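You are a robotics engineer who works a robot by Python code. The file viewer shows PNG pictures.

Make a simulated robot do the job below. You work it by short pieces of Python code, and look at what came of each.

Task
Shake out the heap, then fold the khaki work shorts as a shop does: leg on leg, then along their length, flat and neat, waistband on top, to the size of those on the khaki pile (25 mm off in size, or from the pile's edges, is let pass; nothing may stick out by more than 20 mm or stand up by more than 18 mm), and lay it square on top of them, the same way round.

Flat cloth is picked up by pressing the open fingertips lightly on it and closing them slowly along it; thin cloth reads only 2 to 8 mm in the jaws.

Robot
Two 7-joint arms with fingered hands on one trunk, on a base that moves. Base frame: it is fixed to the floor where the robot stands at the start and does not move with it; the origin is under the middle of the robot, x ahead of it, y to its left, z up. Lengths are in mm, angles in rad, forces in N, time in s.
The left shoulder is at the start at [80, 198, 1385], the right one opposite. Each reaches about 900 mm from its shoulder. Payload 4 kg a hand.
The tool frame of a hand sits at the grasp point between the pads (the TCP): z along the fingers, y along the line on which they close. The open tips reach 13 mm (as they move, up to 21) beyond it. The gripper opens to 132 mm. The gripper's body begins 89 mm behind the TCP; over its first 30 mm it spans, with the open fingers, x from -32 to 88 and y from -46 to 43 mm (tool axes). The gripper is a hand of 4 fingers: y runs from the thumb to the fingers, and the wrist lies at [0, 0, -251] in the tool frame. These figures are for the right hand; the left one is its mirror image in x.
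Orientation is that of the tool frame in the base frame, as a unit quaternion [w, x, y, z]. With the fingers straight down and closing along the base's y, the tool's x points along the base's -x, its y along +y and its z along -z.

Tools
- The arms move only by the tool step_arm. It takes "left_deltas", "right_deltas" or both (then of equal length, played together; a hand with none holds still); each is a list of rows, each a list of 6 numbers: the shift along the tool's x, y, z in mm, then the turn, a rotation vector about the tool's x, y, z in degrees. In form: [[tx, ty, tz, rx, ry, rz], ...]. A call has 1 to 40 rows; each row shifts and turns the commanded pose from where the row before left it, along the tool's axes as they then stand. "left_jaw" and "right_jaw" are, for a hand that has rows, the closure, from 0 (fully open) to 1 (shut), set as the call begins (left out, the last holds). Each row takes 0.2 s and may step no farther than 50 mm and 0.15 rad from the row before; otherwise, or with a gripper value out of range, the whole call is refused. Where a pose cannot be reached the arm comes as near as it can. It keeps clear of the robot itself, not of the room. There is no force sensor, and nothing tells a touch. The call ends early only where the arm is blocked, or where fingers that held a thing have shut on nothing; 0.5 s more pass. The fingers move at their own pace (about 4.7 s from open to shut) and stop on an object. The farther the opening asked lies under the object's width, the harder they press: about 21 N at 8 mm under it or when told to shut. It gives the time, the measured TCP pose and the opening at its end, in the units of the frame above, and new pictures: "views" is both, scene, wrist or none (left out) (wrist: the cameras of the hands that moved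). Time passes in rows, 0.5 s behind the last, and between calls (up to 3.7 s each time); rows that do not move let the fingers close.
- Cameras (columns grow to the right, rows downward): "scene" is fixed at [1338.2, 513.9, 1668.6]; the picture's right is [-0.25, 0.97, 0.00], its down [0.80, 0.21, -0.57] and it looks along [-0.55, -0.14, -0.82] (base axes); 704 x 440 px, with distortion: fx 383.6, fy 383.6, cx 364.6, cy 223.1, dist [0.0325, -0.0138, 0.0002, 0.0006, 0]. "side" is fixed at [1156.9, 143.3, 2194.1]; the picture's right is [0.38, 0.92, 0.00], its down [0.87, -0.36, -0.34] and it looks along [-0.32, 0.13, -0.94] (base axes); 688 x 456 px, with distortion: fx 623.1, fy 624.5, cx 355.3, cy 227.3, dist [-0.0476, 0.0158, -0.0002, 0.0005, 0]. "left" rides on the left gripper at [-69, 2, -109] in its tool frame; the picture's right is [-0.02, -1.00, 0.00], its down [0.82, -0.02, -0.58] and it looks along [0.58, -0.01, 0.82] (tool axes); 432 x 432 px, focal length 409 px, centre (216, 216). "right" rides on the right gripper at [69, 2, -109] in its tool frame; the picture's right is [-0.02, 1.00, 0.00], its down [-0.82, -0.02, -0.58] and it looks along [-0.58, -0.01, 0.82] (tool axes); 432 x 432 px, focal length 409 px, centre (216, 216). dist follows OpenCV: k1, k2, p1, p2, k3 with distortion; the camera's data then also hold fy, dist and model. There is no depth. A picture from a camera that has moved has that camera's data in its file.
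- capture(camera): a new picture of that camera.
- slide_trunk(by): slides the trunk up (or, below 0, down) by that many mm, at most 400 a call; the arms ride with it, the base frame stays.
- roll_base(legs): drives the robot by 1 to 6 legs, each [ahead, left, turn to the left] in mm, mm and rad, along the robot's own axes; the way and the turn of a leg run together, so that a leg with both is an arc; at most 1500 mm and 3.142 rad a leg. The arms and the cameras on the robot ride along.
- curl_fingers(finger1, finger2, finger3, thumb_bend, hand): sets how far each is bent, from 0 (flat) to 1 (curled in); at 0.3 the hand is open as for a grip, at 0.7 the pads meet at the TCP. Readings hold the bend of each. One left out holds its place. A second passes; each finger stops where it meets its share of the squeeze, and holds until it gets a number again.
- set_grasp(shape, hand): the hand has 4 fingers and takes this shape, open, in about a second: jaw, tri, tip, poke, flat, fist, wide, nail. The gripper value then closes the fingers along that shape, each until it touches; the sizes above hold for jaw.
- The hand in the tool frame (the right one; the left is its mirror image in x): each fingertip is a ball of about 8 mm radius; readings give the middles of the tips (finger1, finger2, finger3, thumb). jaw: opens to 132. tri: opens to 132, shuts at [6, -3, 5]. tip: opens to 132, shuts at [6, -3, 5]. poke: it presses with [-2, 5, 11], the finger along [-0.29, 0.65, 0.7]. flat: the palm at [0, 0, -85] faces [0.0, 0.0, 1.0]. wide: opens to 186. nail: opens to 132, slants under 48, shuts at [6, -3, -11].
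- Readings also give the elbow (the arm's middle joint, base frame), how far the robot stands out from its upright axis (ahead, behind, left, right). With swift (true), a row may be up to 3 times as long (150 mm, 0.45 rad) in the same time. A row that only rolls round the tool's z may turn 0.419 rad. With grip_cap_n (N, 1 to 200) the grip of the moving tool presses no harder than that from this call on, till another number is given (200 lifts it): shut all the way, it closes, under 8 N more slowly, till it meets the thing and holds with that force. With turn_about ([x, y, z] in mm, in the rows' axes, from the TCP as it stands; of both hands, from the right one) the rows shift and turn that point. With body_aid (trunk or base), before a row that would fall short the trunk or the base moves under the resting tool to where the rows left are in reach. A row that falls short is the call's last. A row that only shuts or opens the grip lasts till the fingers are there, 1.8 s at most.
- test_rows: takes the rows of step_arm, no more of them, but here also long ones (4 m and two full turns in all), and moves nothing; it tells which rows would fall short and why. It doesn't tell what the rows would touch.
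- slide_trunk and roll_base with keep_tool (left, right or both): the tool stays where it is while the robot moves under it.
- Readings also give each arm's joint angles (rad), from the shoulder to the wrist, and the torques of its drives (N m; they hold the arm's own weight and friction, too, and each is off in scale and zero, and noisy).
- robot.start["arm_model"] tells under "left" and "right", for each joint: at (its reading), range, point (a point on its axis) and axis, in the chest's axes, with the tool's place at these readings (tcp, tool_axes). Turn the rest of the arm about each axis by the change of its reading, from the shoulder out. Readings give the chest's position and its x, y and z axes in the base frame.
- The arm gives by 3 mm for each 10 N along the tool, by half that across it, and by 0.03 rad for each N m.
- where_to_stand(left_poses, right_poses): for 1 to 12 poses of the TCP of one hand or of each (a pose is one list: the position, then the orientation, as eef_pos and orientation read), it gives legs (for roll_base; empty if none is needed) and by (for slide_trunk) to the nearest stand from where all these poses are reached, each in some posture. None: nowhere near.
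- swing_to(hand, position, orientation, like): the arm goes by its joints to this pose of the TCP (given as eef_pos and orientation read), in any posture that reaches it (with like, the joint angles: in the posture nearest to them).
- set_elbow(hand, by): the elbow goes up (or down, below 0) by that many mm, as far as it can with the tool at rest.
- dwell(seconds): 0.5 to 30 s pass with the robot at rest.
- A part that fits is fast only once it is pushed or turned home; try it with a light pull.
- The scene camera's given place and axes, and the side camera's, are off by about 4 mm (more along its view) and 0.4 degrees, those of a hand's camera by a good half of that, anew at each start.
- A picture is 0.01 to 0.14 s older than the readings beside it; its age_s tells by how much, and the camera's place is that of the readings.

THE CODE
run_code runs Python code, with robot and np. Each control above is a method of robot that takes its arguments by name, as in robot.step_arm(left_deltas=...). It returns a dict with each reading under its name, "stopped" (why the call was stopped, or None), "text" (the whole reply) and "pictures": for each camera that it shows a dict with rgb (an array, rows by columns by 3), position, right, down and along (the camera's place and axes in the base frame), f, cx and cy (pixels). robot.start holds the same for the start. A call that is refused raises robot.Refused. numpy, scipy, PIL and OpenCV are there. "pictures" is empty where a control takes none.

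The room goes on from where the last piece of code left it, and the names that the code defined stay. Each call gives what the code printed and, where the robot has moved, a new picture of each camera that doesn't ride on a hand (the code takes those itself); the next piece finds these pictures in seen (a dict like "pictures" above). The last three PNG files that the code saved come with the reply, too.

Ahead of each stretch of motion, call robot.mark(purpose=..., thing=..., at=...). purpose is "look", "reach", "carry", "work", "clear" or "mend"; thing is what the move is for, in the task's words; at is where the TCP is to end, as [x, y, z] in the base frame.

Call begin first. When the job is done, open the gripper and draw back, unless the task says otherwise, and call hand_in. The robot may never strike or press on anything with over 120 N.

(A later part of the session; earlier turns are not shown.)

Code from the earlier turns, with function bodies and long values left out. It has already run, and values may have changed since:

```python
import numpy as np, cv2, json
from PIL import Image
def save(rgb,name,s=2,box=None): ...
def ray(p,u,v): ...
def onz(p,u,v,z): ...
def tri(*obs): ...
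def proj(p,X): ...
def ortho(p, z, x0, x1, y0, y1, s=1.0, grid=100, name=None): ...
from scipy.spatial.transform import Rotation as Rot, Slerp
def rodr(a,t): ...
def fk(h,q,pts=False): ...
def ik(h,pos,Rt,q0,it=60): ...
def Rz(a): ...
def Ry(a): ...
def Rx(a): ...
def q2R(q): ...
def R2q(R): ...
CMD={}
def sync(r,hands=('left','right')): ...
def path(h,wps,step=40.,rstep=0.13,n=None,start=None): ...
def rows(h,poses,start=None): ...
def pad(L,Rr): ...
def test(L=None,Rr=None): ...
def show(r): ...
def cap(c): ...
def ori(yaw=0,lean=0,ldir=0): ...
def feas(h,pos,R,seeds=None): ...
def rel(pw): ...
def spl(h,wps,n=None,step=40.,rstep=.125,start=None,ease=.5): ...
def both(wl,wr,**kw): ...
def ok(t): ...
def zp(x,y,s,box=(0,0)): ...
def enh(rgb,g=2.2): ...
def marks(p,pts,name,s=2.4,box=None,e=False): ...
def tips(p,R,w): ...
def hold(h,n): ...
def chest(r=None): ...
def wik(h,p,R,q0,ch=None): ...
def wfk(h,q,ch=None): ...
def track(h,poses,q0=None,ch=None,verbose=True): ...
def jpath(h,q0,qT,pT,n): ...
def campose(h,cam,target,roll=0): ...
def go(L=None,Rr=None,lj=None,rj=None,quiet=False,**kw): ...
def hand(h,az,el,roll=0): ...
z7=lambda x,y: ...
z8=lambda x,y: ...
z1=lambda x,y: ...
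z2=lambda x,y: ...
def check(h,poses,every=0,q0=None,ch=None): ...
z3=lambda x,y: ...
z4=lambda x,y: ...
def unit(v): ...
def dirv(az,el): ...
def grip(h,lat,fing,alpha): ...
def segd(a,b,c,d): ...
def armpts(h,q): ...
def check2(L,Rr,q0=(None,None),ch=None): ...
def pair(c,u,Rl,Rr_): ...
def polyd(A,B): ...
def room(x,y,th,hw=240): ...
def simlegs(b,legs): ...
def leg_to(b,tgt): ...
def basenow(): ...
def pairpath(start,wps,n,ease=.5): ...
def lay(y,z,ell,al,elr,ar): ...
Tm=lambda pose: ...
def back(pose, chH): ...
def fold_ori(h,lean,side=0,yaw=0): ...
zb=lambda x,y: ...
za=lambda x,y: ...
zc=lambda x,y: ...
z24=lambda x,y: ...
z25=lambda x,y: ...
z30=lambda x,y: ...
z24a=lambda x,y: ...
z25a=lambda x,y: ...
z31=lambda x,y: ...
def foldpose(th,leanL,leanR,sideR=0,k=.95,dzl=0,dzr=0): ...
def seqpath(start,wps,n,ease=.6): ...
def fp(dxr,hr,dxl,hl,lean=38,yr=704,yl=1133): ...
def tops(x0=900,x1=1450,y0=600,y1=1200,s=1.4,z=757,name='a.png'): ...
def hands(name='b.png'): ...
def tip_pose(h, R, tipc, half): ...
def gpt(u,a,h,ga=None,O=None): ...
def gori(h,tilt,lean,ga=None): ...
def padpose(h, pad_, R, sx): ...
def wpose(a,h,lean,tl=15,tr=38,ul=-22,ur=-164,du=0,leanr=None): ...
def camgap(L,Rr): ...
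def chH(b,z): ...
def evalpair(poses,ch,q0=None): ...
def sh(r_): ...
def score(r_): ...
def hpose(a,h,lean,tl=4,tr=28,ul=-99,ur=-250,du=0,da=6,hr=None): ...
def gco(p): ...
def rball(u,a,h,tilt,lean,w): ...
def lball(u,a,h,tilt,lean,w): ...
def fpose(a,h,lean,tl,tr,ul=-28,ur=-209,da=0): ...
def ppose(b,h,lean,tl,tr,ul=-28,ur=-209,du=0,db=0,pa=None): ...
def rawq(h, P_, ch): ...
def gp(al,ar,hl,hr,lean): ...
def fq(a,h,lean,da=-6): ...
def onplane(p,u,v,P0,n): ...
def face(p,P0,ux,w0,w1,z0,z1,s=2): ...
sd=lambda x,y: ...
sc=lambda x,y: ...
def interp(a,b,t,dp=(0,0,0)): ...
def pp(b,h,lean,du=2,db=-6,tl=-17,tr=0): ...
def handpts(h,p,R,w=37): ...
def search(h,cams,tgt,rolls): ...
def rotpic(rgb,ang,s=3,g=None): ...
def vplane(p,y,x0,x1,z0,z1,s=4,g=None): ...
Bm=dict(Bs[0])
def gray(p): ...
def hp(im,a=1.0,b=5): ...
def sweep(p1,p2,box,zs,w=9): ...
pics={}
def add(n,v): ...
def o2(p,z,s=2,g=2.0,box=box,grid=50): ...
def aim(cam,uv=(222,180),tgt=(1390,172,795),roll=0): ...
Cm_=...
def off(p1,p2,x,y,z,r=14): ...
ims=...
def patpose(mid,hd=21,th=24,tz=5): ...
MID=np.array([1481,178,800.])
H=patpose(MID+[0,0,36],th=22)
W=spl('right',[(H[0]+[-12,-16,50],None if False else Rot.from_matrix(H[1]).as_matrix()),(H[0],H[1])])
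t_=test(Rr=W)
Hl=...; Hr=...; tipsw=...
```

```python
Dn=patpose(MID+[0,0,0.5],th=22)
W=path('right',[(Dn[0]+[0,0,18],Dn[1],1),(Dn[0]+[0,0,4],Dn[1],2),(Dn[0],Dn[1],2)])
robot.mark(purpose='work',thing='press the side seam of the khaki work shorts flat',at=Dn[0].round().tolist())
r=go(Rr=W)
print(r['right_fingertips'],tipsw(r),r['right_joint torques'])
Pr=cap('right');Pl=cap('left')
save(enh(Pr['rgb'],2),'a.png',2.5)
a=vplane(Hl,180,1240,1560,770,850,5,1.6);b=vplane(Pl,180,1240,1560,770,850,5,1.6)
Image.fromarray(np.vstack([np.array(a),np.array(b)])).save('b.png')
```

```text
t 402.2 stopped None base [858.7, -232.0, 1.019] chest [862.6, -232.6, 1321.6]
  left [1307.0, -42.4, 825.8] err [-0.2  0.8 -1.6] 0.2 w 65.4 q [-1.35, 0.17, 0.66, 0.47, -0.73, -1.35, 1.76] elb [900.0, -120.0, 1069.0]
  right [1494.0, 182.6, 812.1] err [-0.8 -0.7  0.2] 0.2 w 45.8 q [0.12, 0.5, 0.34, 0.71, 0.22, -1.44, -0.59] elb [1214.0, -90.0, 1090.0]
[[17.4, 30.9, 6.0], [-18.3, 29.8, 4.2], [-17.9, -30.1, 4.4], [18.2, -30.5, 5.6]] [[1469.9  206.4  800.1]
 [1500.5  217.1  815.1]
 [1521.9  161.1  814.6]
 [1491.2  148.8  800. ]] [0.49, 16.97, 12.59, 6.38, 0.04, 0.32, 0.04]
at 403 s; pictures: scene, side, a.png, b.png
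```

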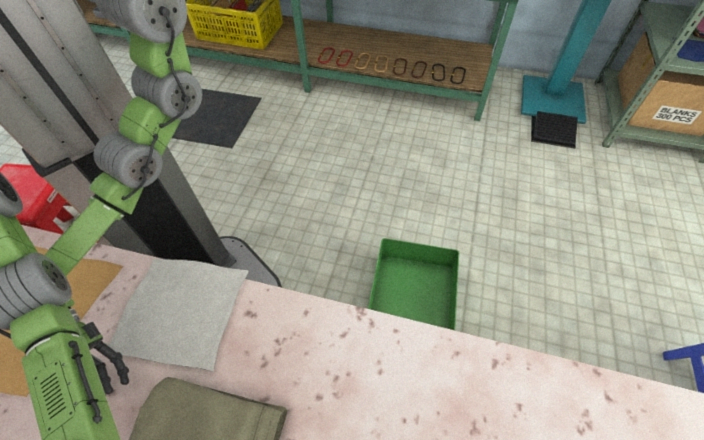

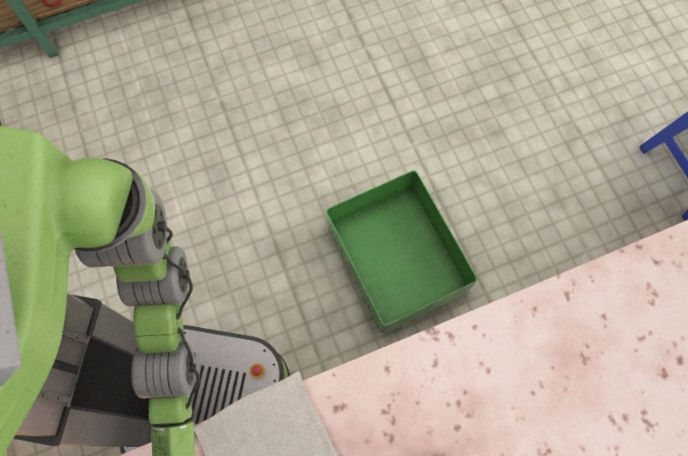

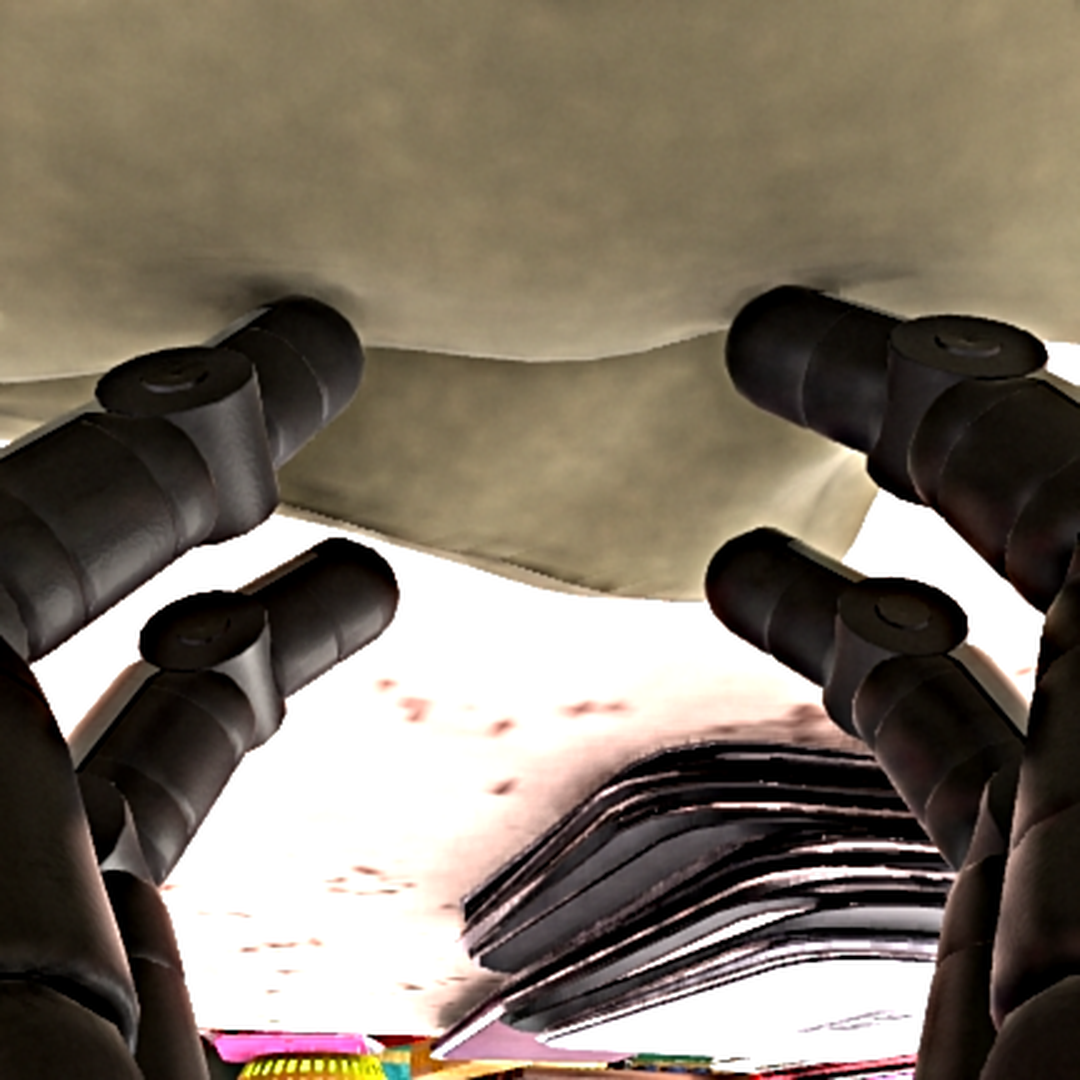

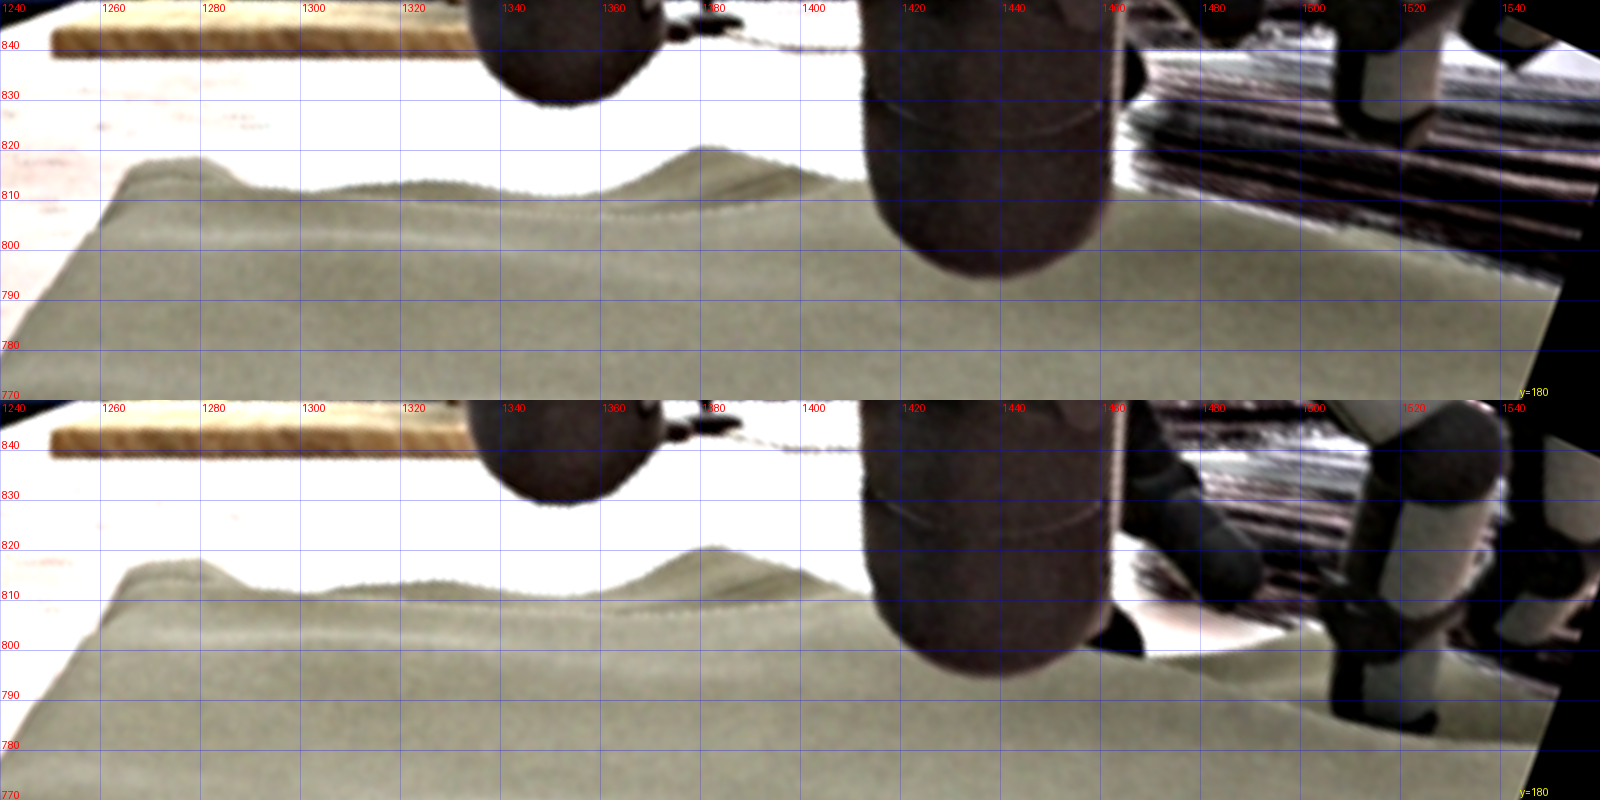

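```python
p,R=CMD['right']
r=go(Rr=[(p+[0,0,-2],R),(p+[0,0,-4],R)])
print(r['right_fingertips'],tipsw(r),r['right_joint torques'])
P2=cap('left')
robot.mark(purpose='clear',thing='khaki work shorts',at=(H[0]).round().tolist())
r=go(Rr=[(p+[0,0,0],R),(p+[0,0,7],R),(p+[0,0,16],R),(p+[0,0,27],R),(H[0],R)])
Ur=cap('right');Ul=cap('left')
Image.fromarray(np.hstack([enh(Hr['rgb'],2),enh(Ur['rgb'],2)])).resize((1728,864),Image.LANCZOS).save('a.png')
Image.fromarray(np.vstack([np.array(vplane(q,180,1240,1560,770,850,5,1.6)) for q in (Hl,P2,Ul)])).save('b.png')
```

```text
t 403.4 stopped None base [858.7, -232.0, 1.019] chest [862.3, -232.8, 1321.6]
  left [1306.8, -42.5, 825.9] err [-0.4  0.7 -1.5] 0.2 w 65.4 q [-1.35, 0.17, 0.66, 0.47, -0.73, -1.35, 1.76] elb [900.0, -120.0, 1069.0]
  right [1494.1, 182.7, 808.6] err [-0.7 -0.6  0.7] 0.2 w 45.4 q [0.12, 0.51, 0.33, 0.7, 0.21, -1.43, -0.6] elb [1215.0, -89.0, 1090.0]
[[18.6, 30.2, 5.8], [-18.3, 29.8, 4.2], [-17.9, -30.1, 4.4], [18.2, -30.5, 5.6]] [[1469.1  205.4  796.3]
 [1500.6  217.2  811.6]
 [1522.   161.2  811.1]
 [1491.3  148.9  796.5]] [0.66, 16.92, 11.62, 5.59, 0.08, 0.35, 0.02]
t 405.3 stopped None base [858.7, -232.0, 1.019] chest [862.6, -232.5, 1321.6]
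  left [1307.0, -42.4, 825.8] err [-0.2  0.8 -1.6] 0.2 w 65.4 q [-1.35, 0.17, 0.66, 0.47, -0.73, -1.35, 1.76] elb [900.0, -120.0, 1069.0]
  right [1494.4, 182.6, 847.8] err [-0.4 -0.7  0.4] 0.2 w 46.0 q [0.12, 0.46, 0.44, 0.76, 0.27, -1.57, -0.56] elb [1212.0, -92.0, 1094.0]
at 405 s; pictures: scene, side, a.png, b.png
```

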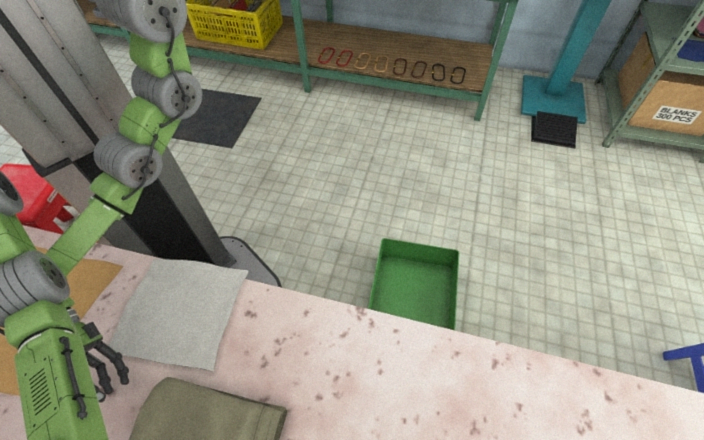

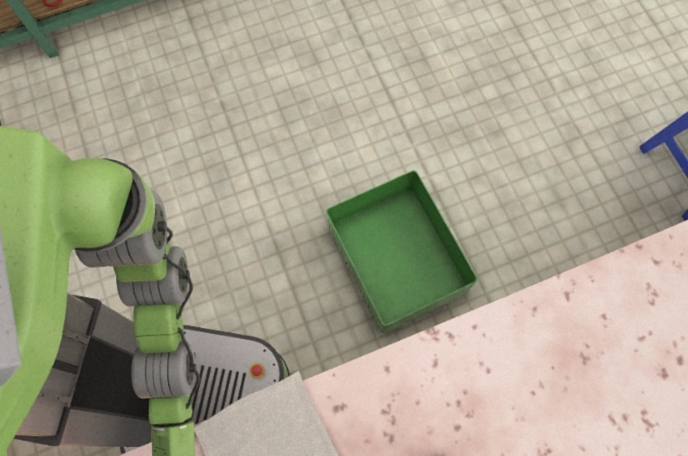

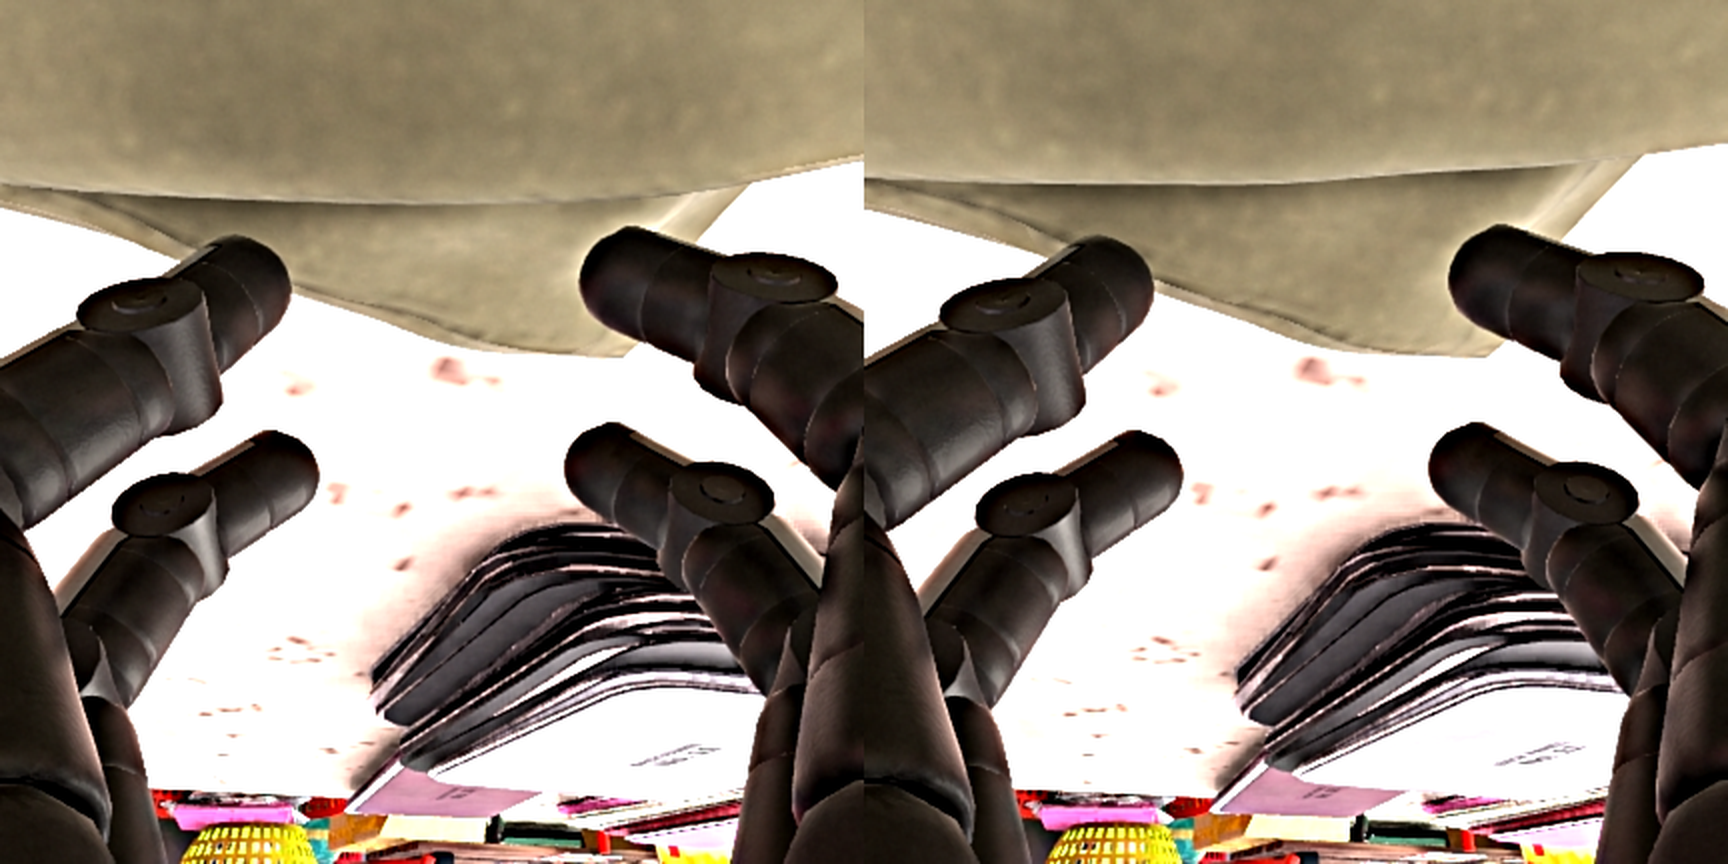

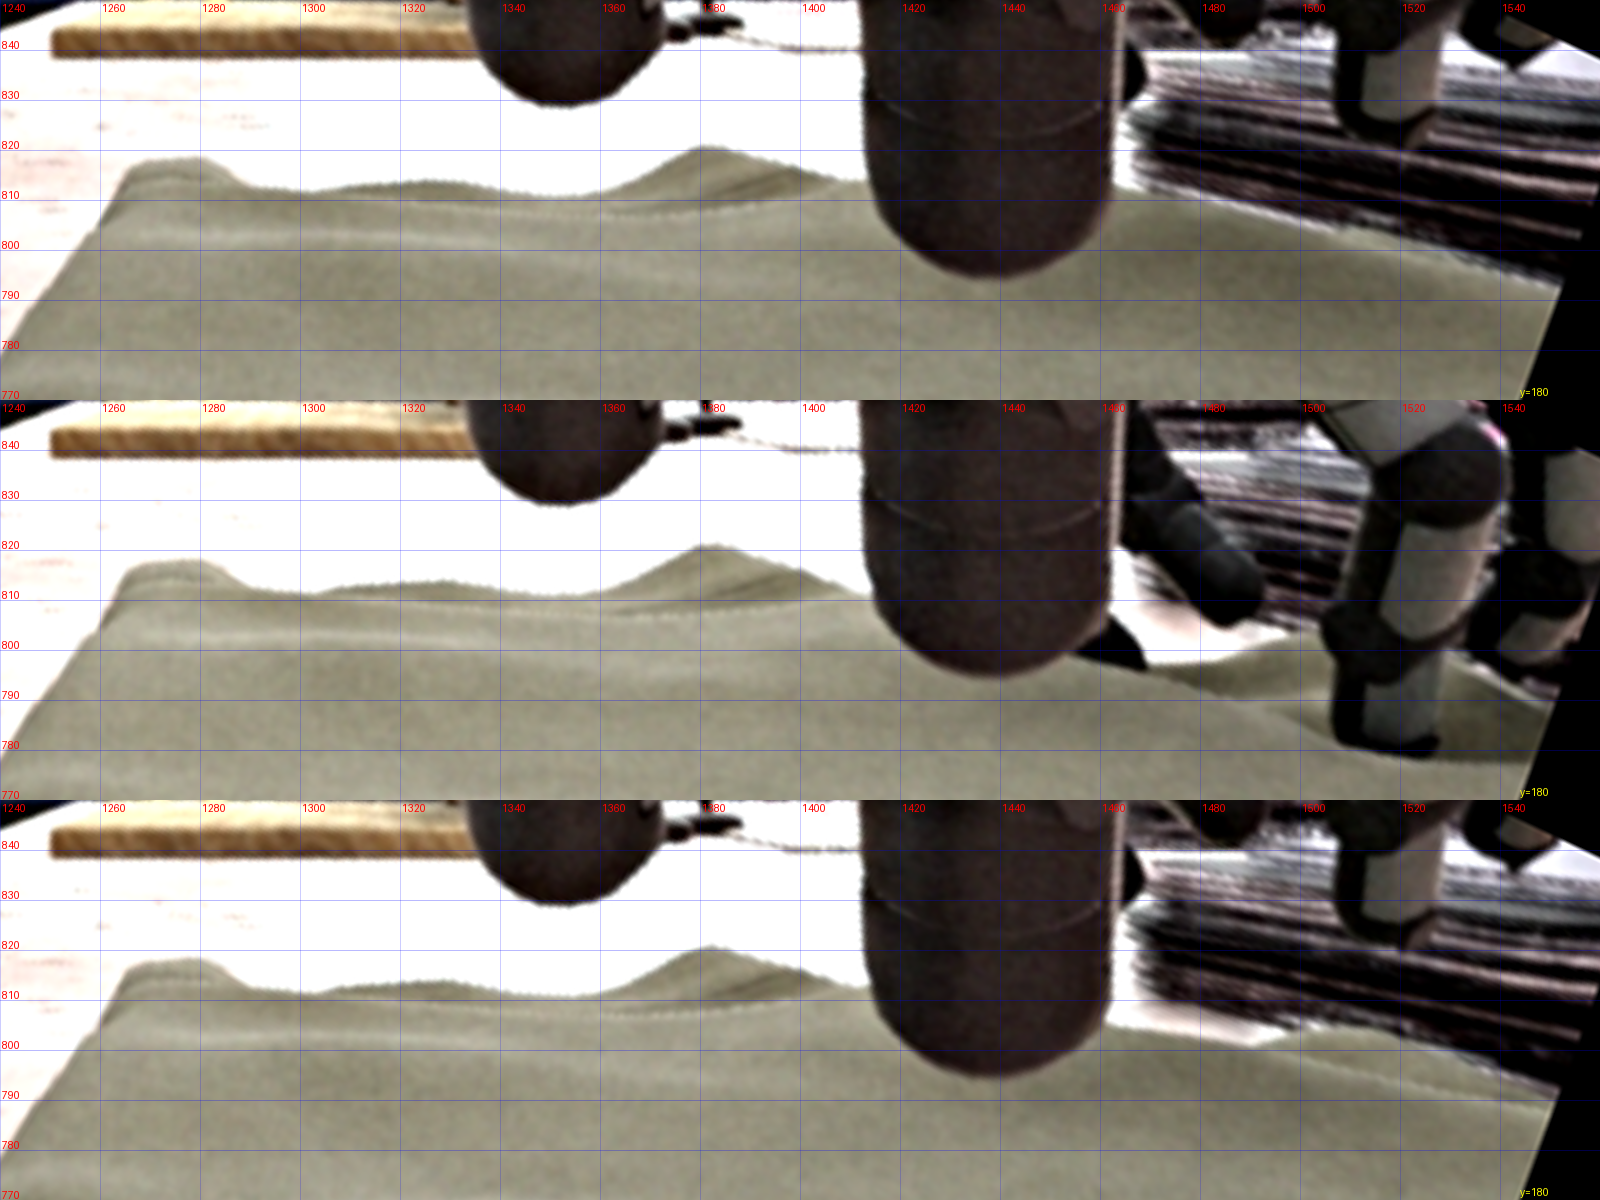

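```python
MID2=np.array([1419,304,793.5])
for hd,th in ((48,38),(54,38),(54,42)):
    Dn=patpose(MID2,hd,th,tz=5.5);H2=(Dn[0]+[0,0,30],Dn[1])
    W=spl('right',[H2])+[(Dn[0]+[0,0,15],Dn[1]),Dn]
    print(hd,th,Dn[0].round());check2([CMD['left']]*len(W),W)
    P_,r_=handpts('right',*Dn,w=16);print('lowest parts',np.sort((P_[:,2]-r_).round())[:8])
```

```text
48 38 [1426.  312.  809.]
left n 8 maxerr 0.0 elbow x min 117 j3 x min 84 wrist dist 588..588 j5 -0.72..-0.72 j6 -1.35..-1.35 j7 1.75..1.75 end [-1.35  0.16  0.67  0.48 -0.72 -1.35  1.75]
right n 8 maxerr 0.5 elbow x min 300 j3 x min 152 wrist dist 586..615 j5 0.04..0.24 j6 -1.51..-0.94 j7 -0.99..-0.61 end [-0.06  0.57  0.19  0.69  0.04 -0.94 -0.99]
arm gap [164, 156, 155, 158] hand dist 302..375
lowest parts [784. 784. 806. 806. 831. 831. 832. 853.]
54 38 [1425.  313.  809.]
left n 8 maxerr 0.0 elbow x min 117 j3 x min 84 wrist dist 588..588 j5 -0.72..-0.72 j6 -1.35..-1.35 j7 1.75..1.75 end [-1.35  0.16  0.67  0.48 -0.72 -1.35  1.75]
right n 8 maxerr 0.5 elbow x min 297 j3 x min 150 wrist dist 585..613 j5 0.15..0.25 j6 -1.51..-0.92 j7 -1.18..-0.63 end [-0.03  0.55  0.19  0.71  0.15 -0.92 -1.18]
arm gap [163, 154, 153, 157] hand dist 302..375
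lowest parts [784. 784. 806. 806. 831. 831. 832. 853.]
54 42 [1425.  312.  810.]
left n 9 maxerr 0.0 elbow x min 117 j3 x min 84 wrist dist 588..588 j5 -0.72..-0.72 j6 -1.35..-1.35 j7 1.75..1.75 end [-1.35  0.16  0.67  0.48 -0.72 -1.35  1.75]
right n 9 maxerr 0.4 elbow x min 285 j3 x min 144 wrist dist 581..606 j5 0.11..0.24 j6 -1.51..-0.85 j7 -1.18..-0.62 end [-0.04  0.48  0.21  0.76  0.11 -0.85 -1.18]
arm gap [162, 149, 141, 140, 145] hand dist 301..374
lowest parts [784. 784. 808. 808. 824. 828. 828. 853.]
at 405 s; pictures: none, as the robot has not moved
```

```python
Dn=patpose(MID2,50,38,tz=5.5);H2=(Dn[0]+[0,0,32],Dn[1])
W=spl('right',[H2])
t_=test(Rr=W+[(Dn[0]+[0,0,15],Dn[1]),Dn])
if 'every row is in reach' in t_['text']:
    robot.mark(purpose='reach',thing='waistband corner of the khaki work shorts',at=H2[0].round().tolist())
    r=go(Rr=W,rj=.88);print(r['right_fingertips'],tipsw(r))
    Hr2=cap('right');Hl2=cap('left')
    save(enh(Hr2['rgb'],2),'a.png',2.5);vplane(Hl2,312,1300,1520,770,860,7,1.6).save('b.png')
```

```text
every row is in reach
right fingertips at the last pose, as now bent (base frame): [[1395.0, 323.0, 794.0], [1414.0, 344.0, 817.0], [1460.0, 306.0, 817.0], [1443.0, 284.0, 795.0]]
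t 407.0 stopped None base [858.7, -232.0, 1.019] chest [862.2, -232.0, 1321.5]
  left [1306.9, -42.2, 825.8] err [-0.3  1.  -1.6] 0.2 w 65.4 q [-1.35, 0.17, 0.66, 0.47, -0.73, -1.35, 1.76] elb [901.0, -120.0, 1069.0]
  right [1425.4, 311.9, 841.5] err [-0.5 -0.4  0.6] 0.3 w 15.0 q [-0.05, 0.48, 0.3, 0.78, 0.13, -1.06, -1.04] elb [1176.0, -76.0, 1079.0]
[[18.0, 15.8, 5.0], [-18.2, 16.0, 4.8], [-17.7, -15.3, 4.7], [18.0, -15.6, 5.7]] [[1406.2  313.5  826.4]
 [1424.2  335.4  849. ]
 [1447.9  315.   848.8]
 [1430.6  293.7  825.9]]
at 407 s; pictures: scene, side, a.png, b.png
```

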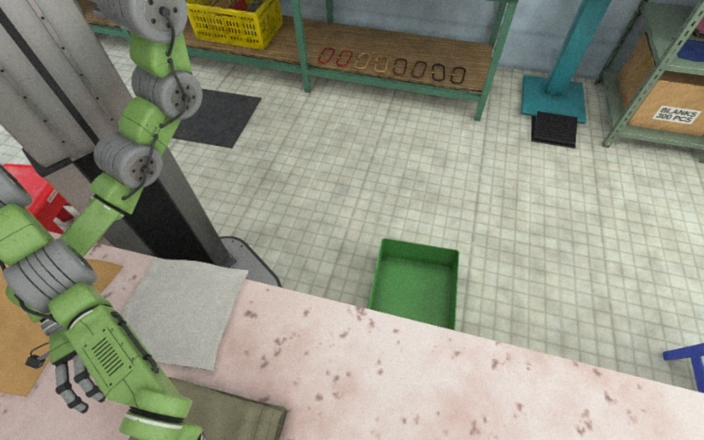

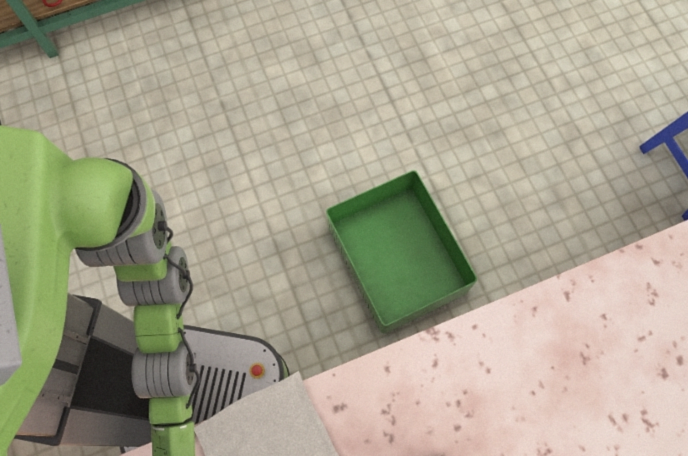

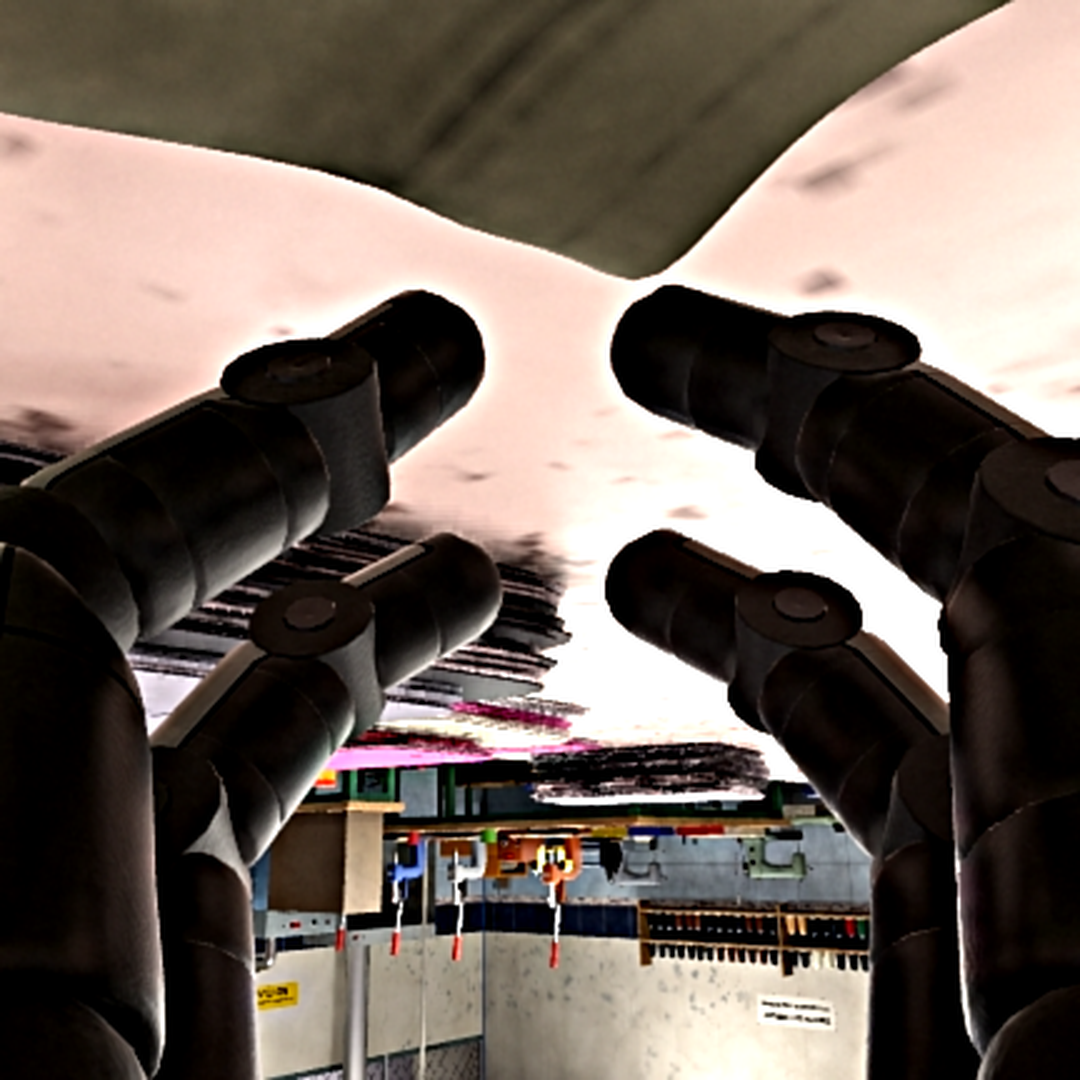

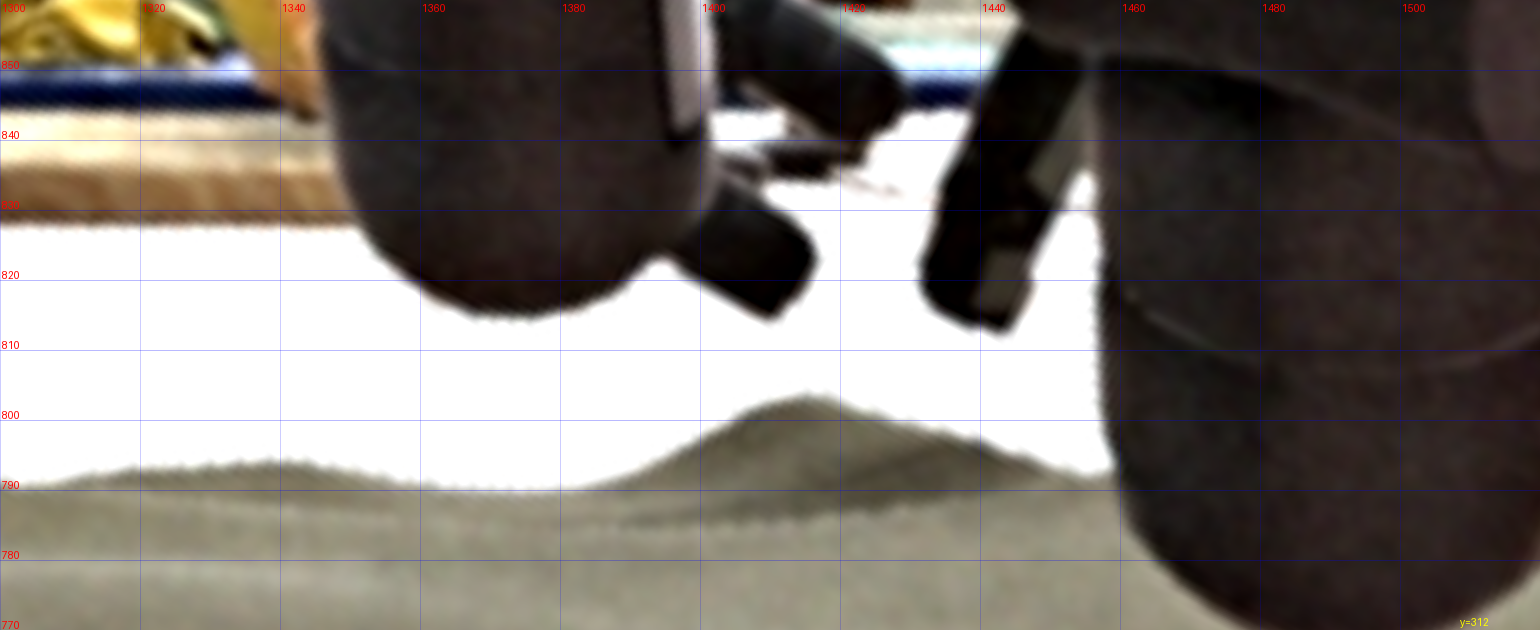

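```python
print(tri((Hr2,638/2.5,278/2.5),(Cm_,1051/3,578/3),(Bm,1089/3,803/3)))
R=Dn[1];p=Dn[0]+[2,0,0]
robot.mark(purpose='work',thing='press the waistband corner of the khaki work shorts flat',at=p.round().tolist())
r=go(Rr=[(p+[0,0,19],R),(p+[0,0,11],R),(p+[0,0,5],R),(p+[0,0,1.5],R),(p+[0,0,-.5],R)])
print(r['right_fingertips'],tipsw(r),r['right_joint torques'])
Pr2=cap('right');Pl2=cap('left')
save(enh(Pr2['rgb'],2),'a.png',2.5);vplane(Pl2,312,1300,1520,770,860,7,1.6).save('b.png')
```

```text
(array([1416.1,  319.3,  811.1]), [1.6, 2.4, 1.1])
t 408.5 stopped None base [858.7, -232.0, 1.019] chest [862.0, -232.5, 1321.6]
  left [1306.9, -42.4, 825.8] err [-0.3  0.8 -1.6] 0.2 w 65.4 q [-1.35, 0.17, 0.65, 0.47, -0.73, -1.35, 1.76] elb [901.0, -120.0, 1069.0]
  right [1427.6, 312.2, 809.5] err [-0.3 -0.1  1.1] 0.3 w 16.1 q [-0.04, 0.55, 0.21, 0.69, 0.08, -0.93, -1.06] elb [1181.0, -69.0, 1081.0]
[[18.0, 15.8, 5.0], [-18.2, 16.0, 4.8], [-17.4, -15.4, 5.0], [18.5, -14.9, 5.8]] [[1408.4  313.9  794.4]
 [1426.4  335.7  817. ]
 [1450.2  315.1  816.3]
 [1432.   294.3  793.5]] [0.64, 17.51, 11.5, 5.68, -0.04, 0.59, 0.08]
at 409 s; pictures: scene, side, a.png, b.png
```

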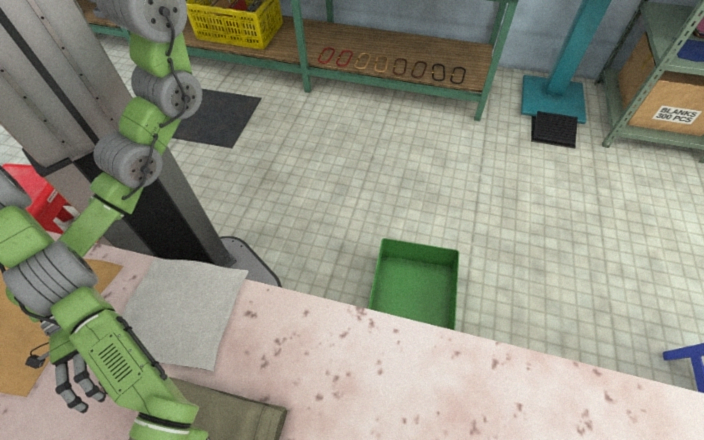

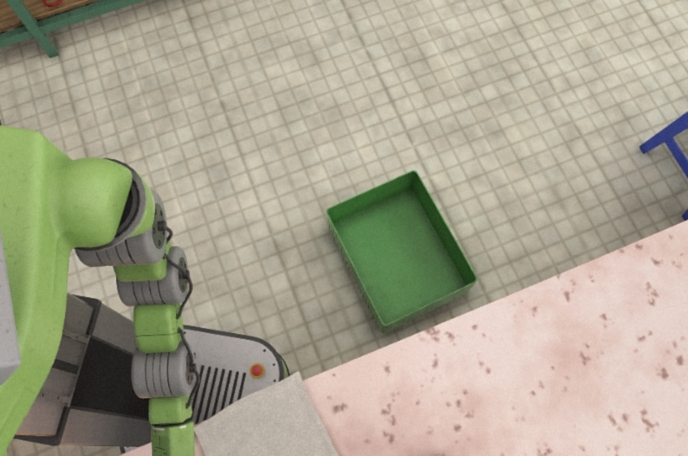

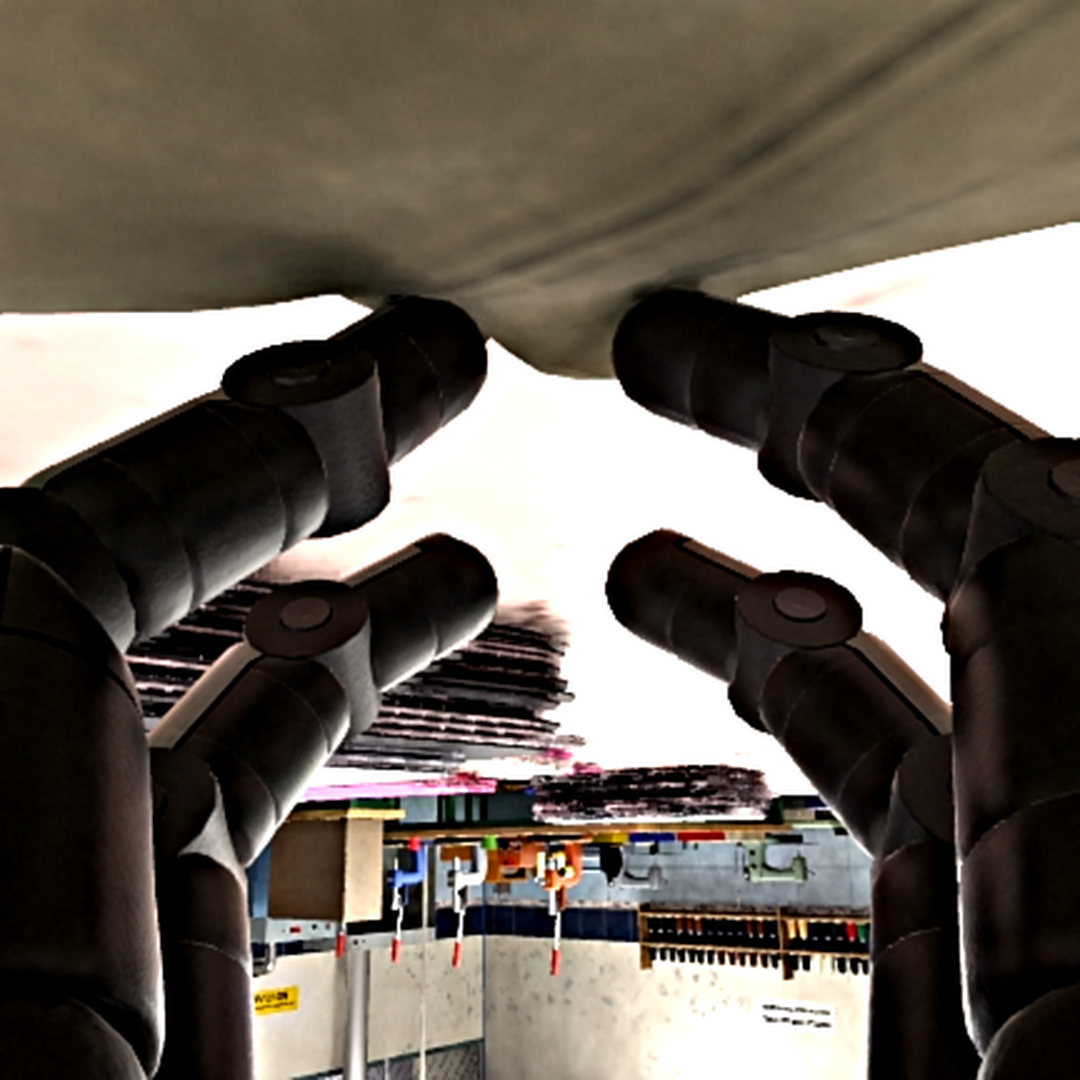

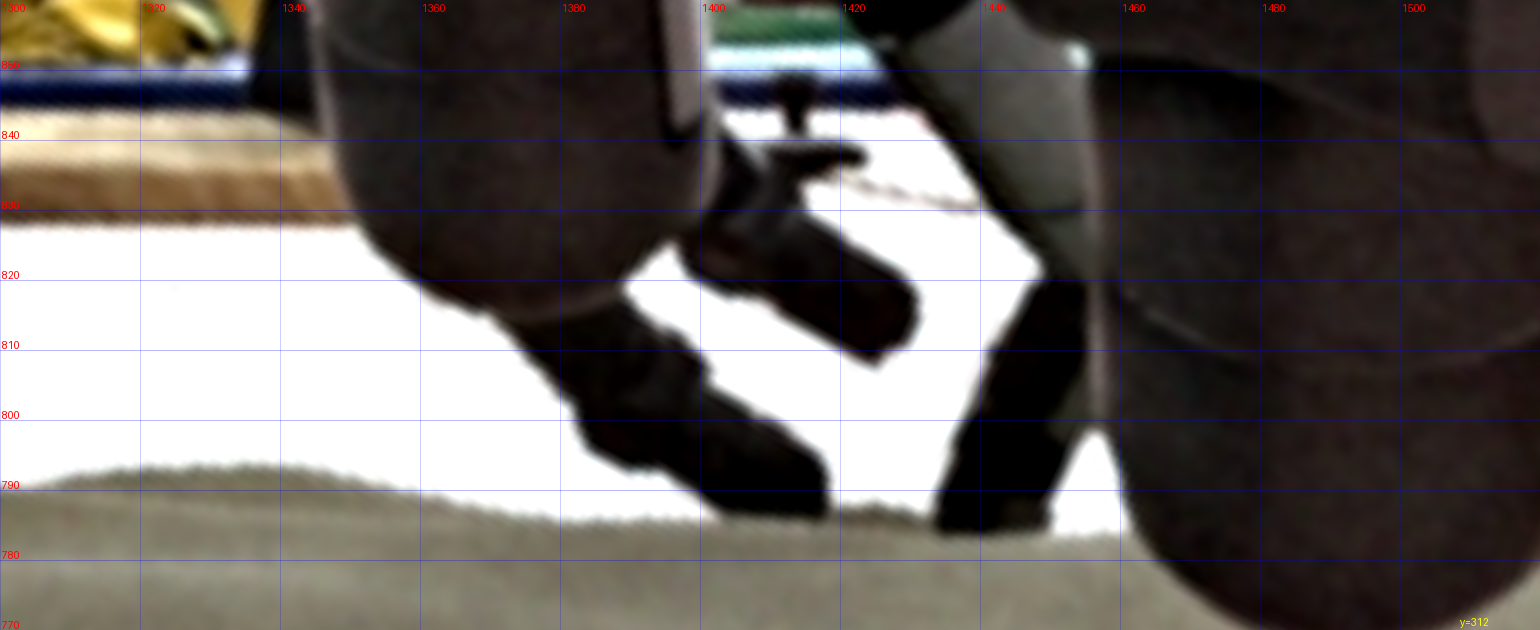

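```python
robot.mark(purpose='clear',thing='khaki work shorts',at=(p+[0,0,34]).round().tolist())
r=go(Rr=[(p+[0,0,3],R),(p+[0,0,8],R),(p+[0,0,15],R),(p+[0,0,24],R),(p+[0,0,34],R)])
Ur2=cap('right');Ul2=cap('left')
Image.fromarray(np.hstack([enh(Hr2['rgb'],2),enh(Ur2['rgb'],2)])).resize((1728,864),Image.LANCZOS).save('a.png')
Image.fromarray(np.vstack([np.array(vplane(q,312,1230,1630,760,850,4,1.6)) for q in (Hl2,Pl2,Ul2)])).save('b.png')
```

```text
t 410.9 stopped None base [858.7, -232.0, 1.019] chest [862.3, -232.3, 1321.6]
  left [1307.0, -42.3, 825.8] err [-0.2  0.9 -1.6] 0.2 w 65.4 q [-1.35, 0.17, 0.66, 0.47, -0.73, -1.35, 1.76] elb [900.0, -120.0, 1069.0]
  right [1428.1, 311.7, 843.6] err [ 0.2 -0.6  0.7] 0.2 w 16.3 q [-0.04, 0.48, 0.31, 0.78, 0.14, -1.07, -1.04] elb [1178.0, -75.0, 1080.0]
at 411 s; pictures: scene, side, a.png, b.png
```

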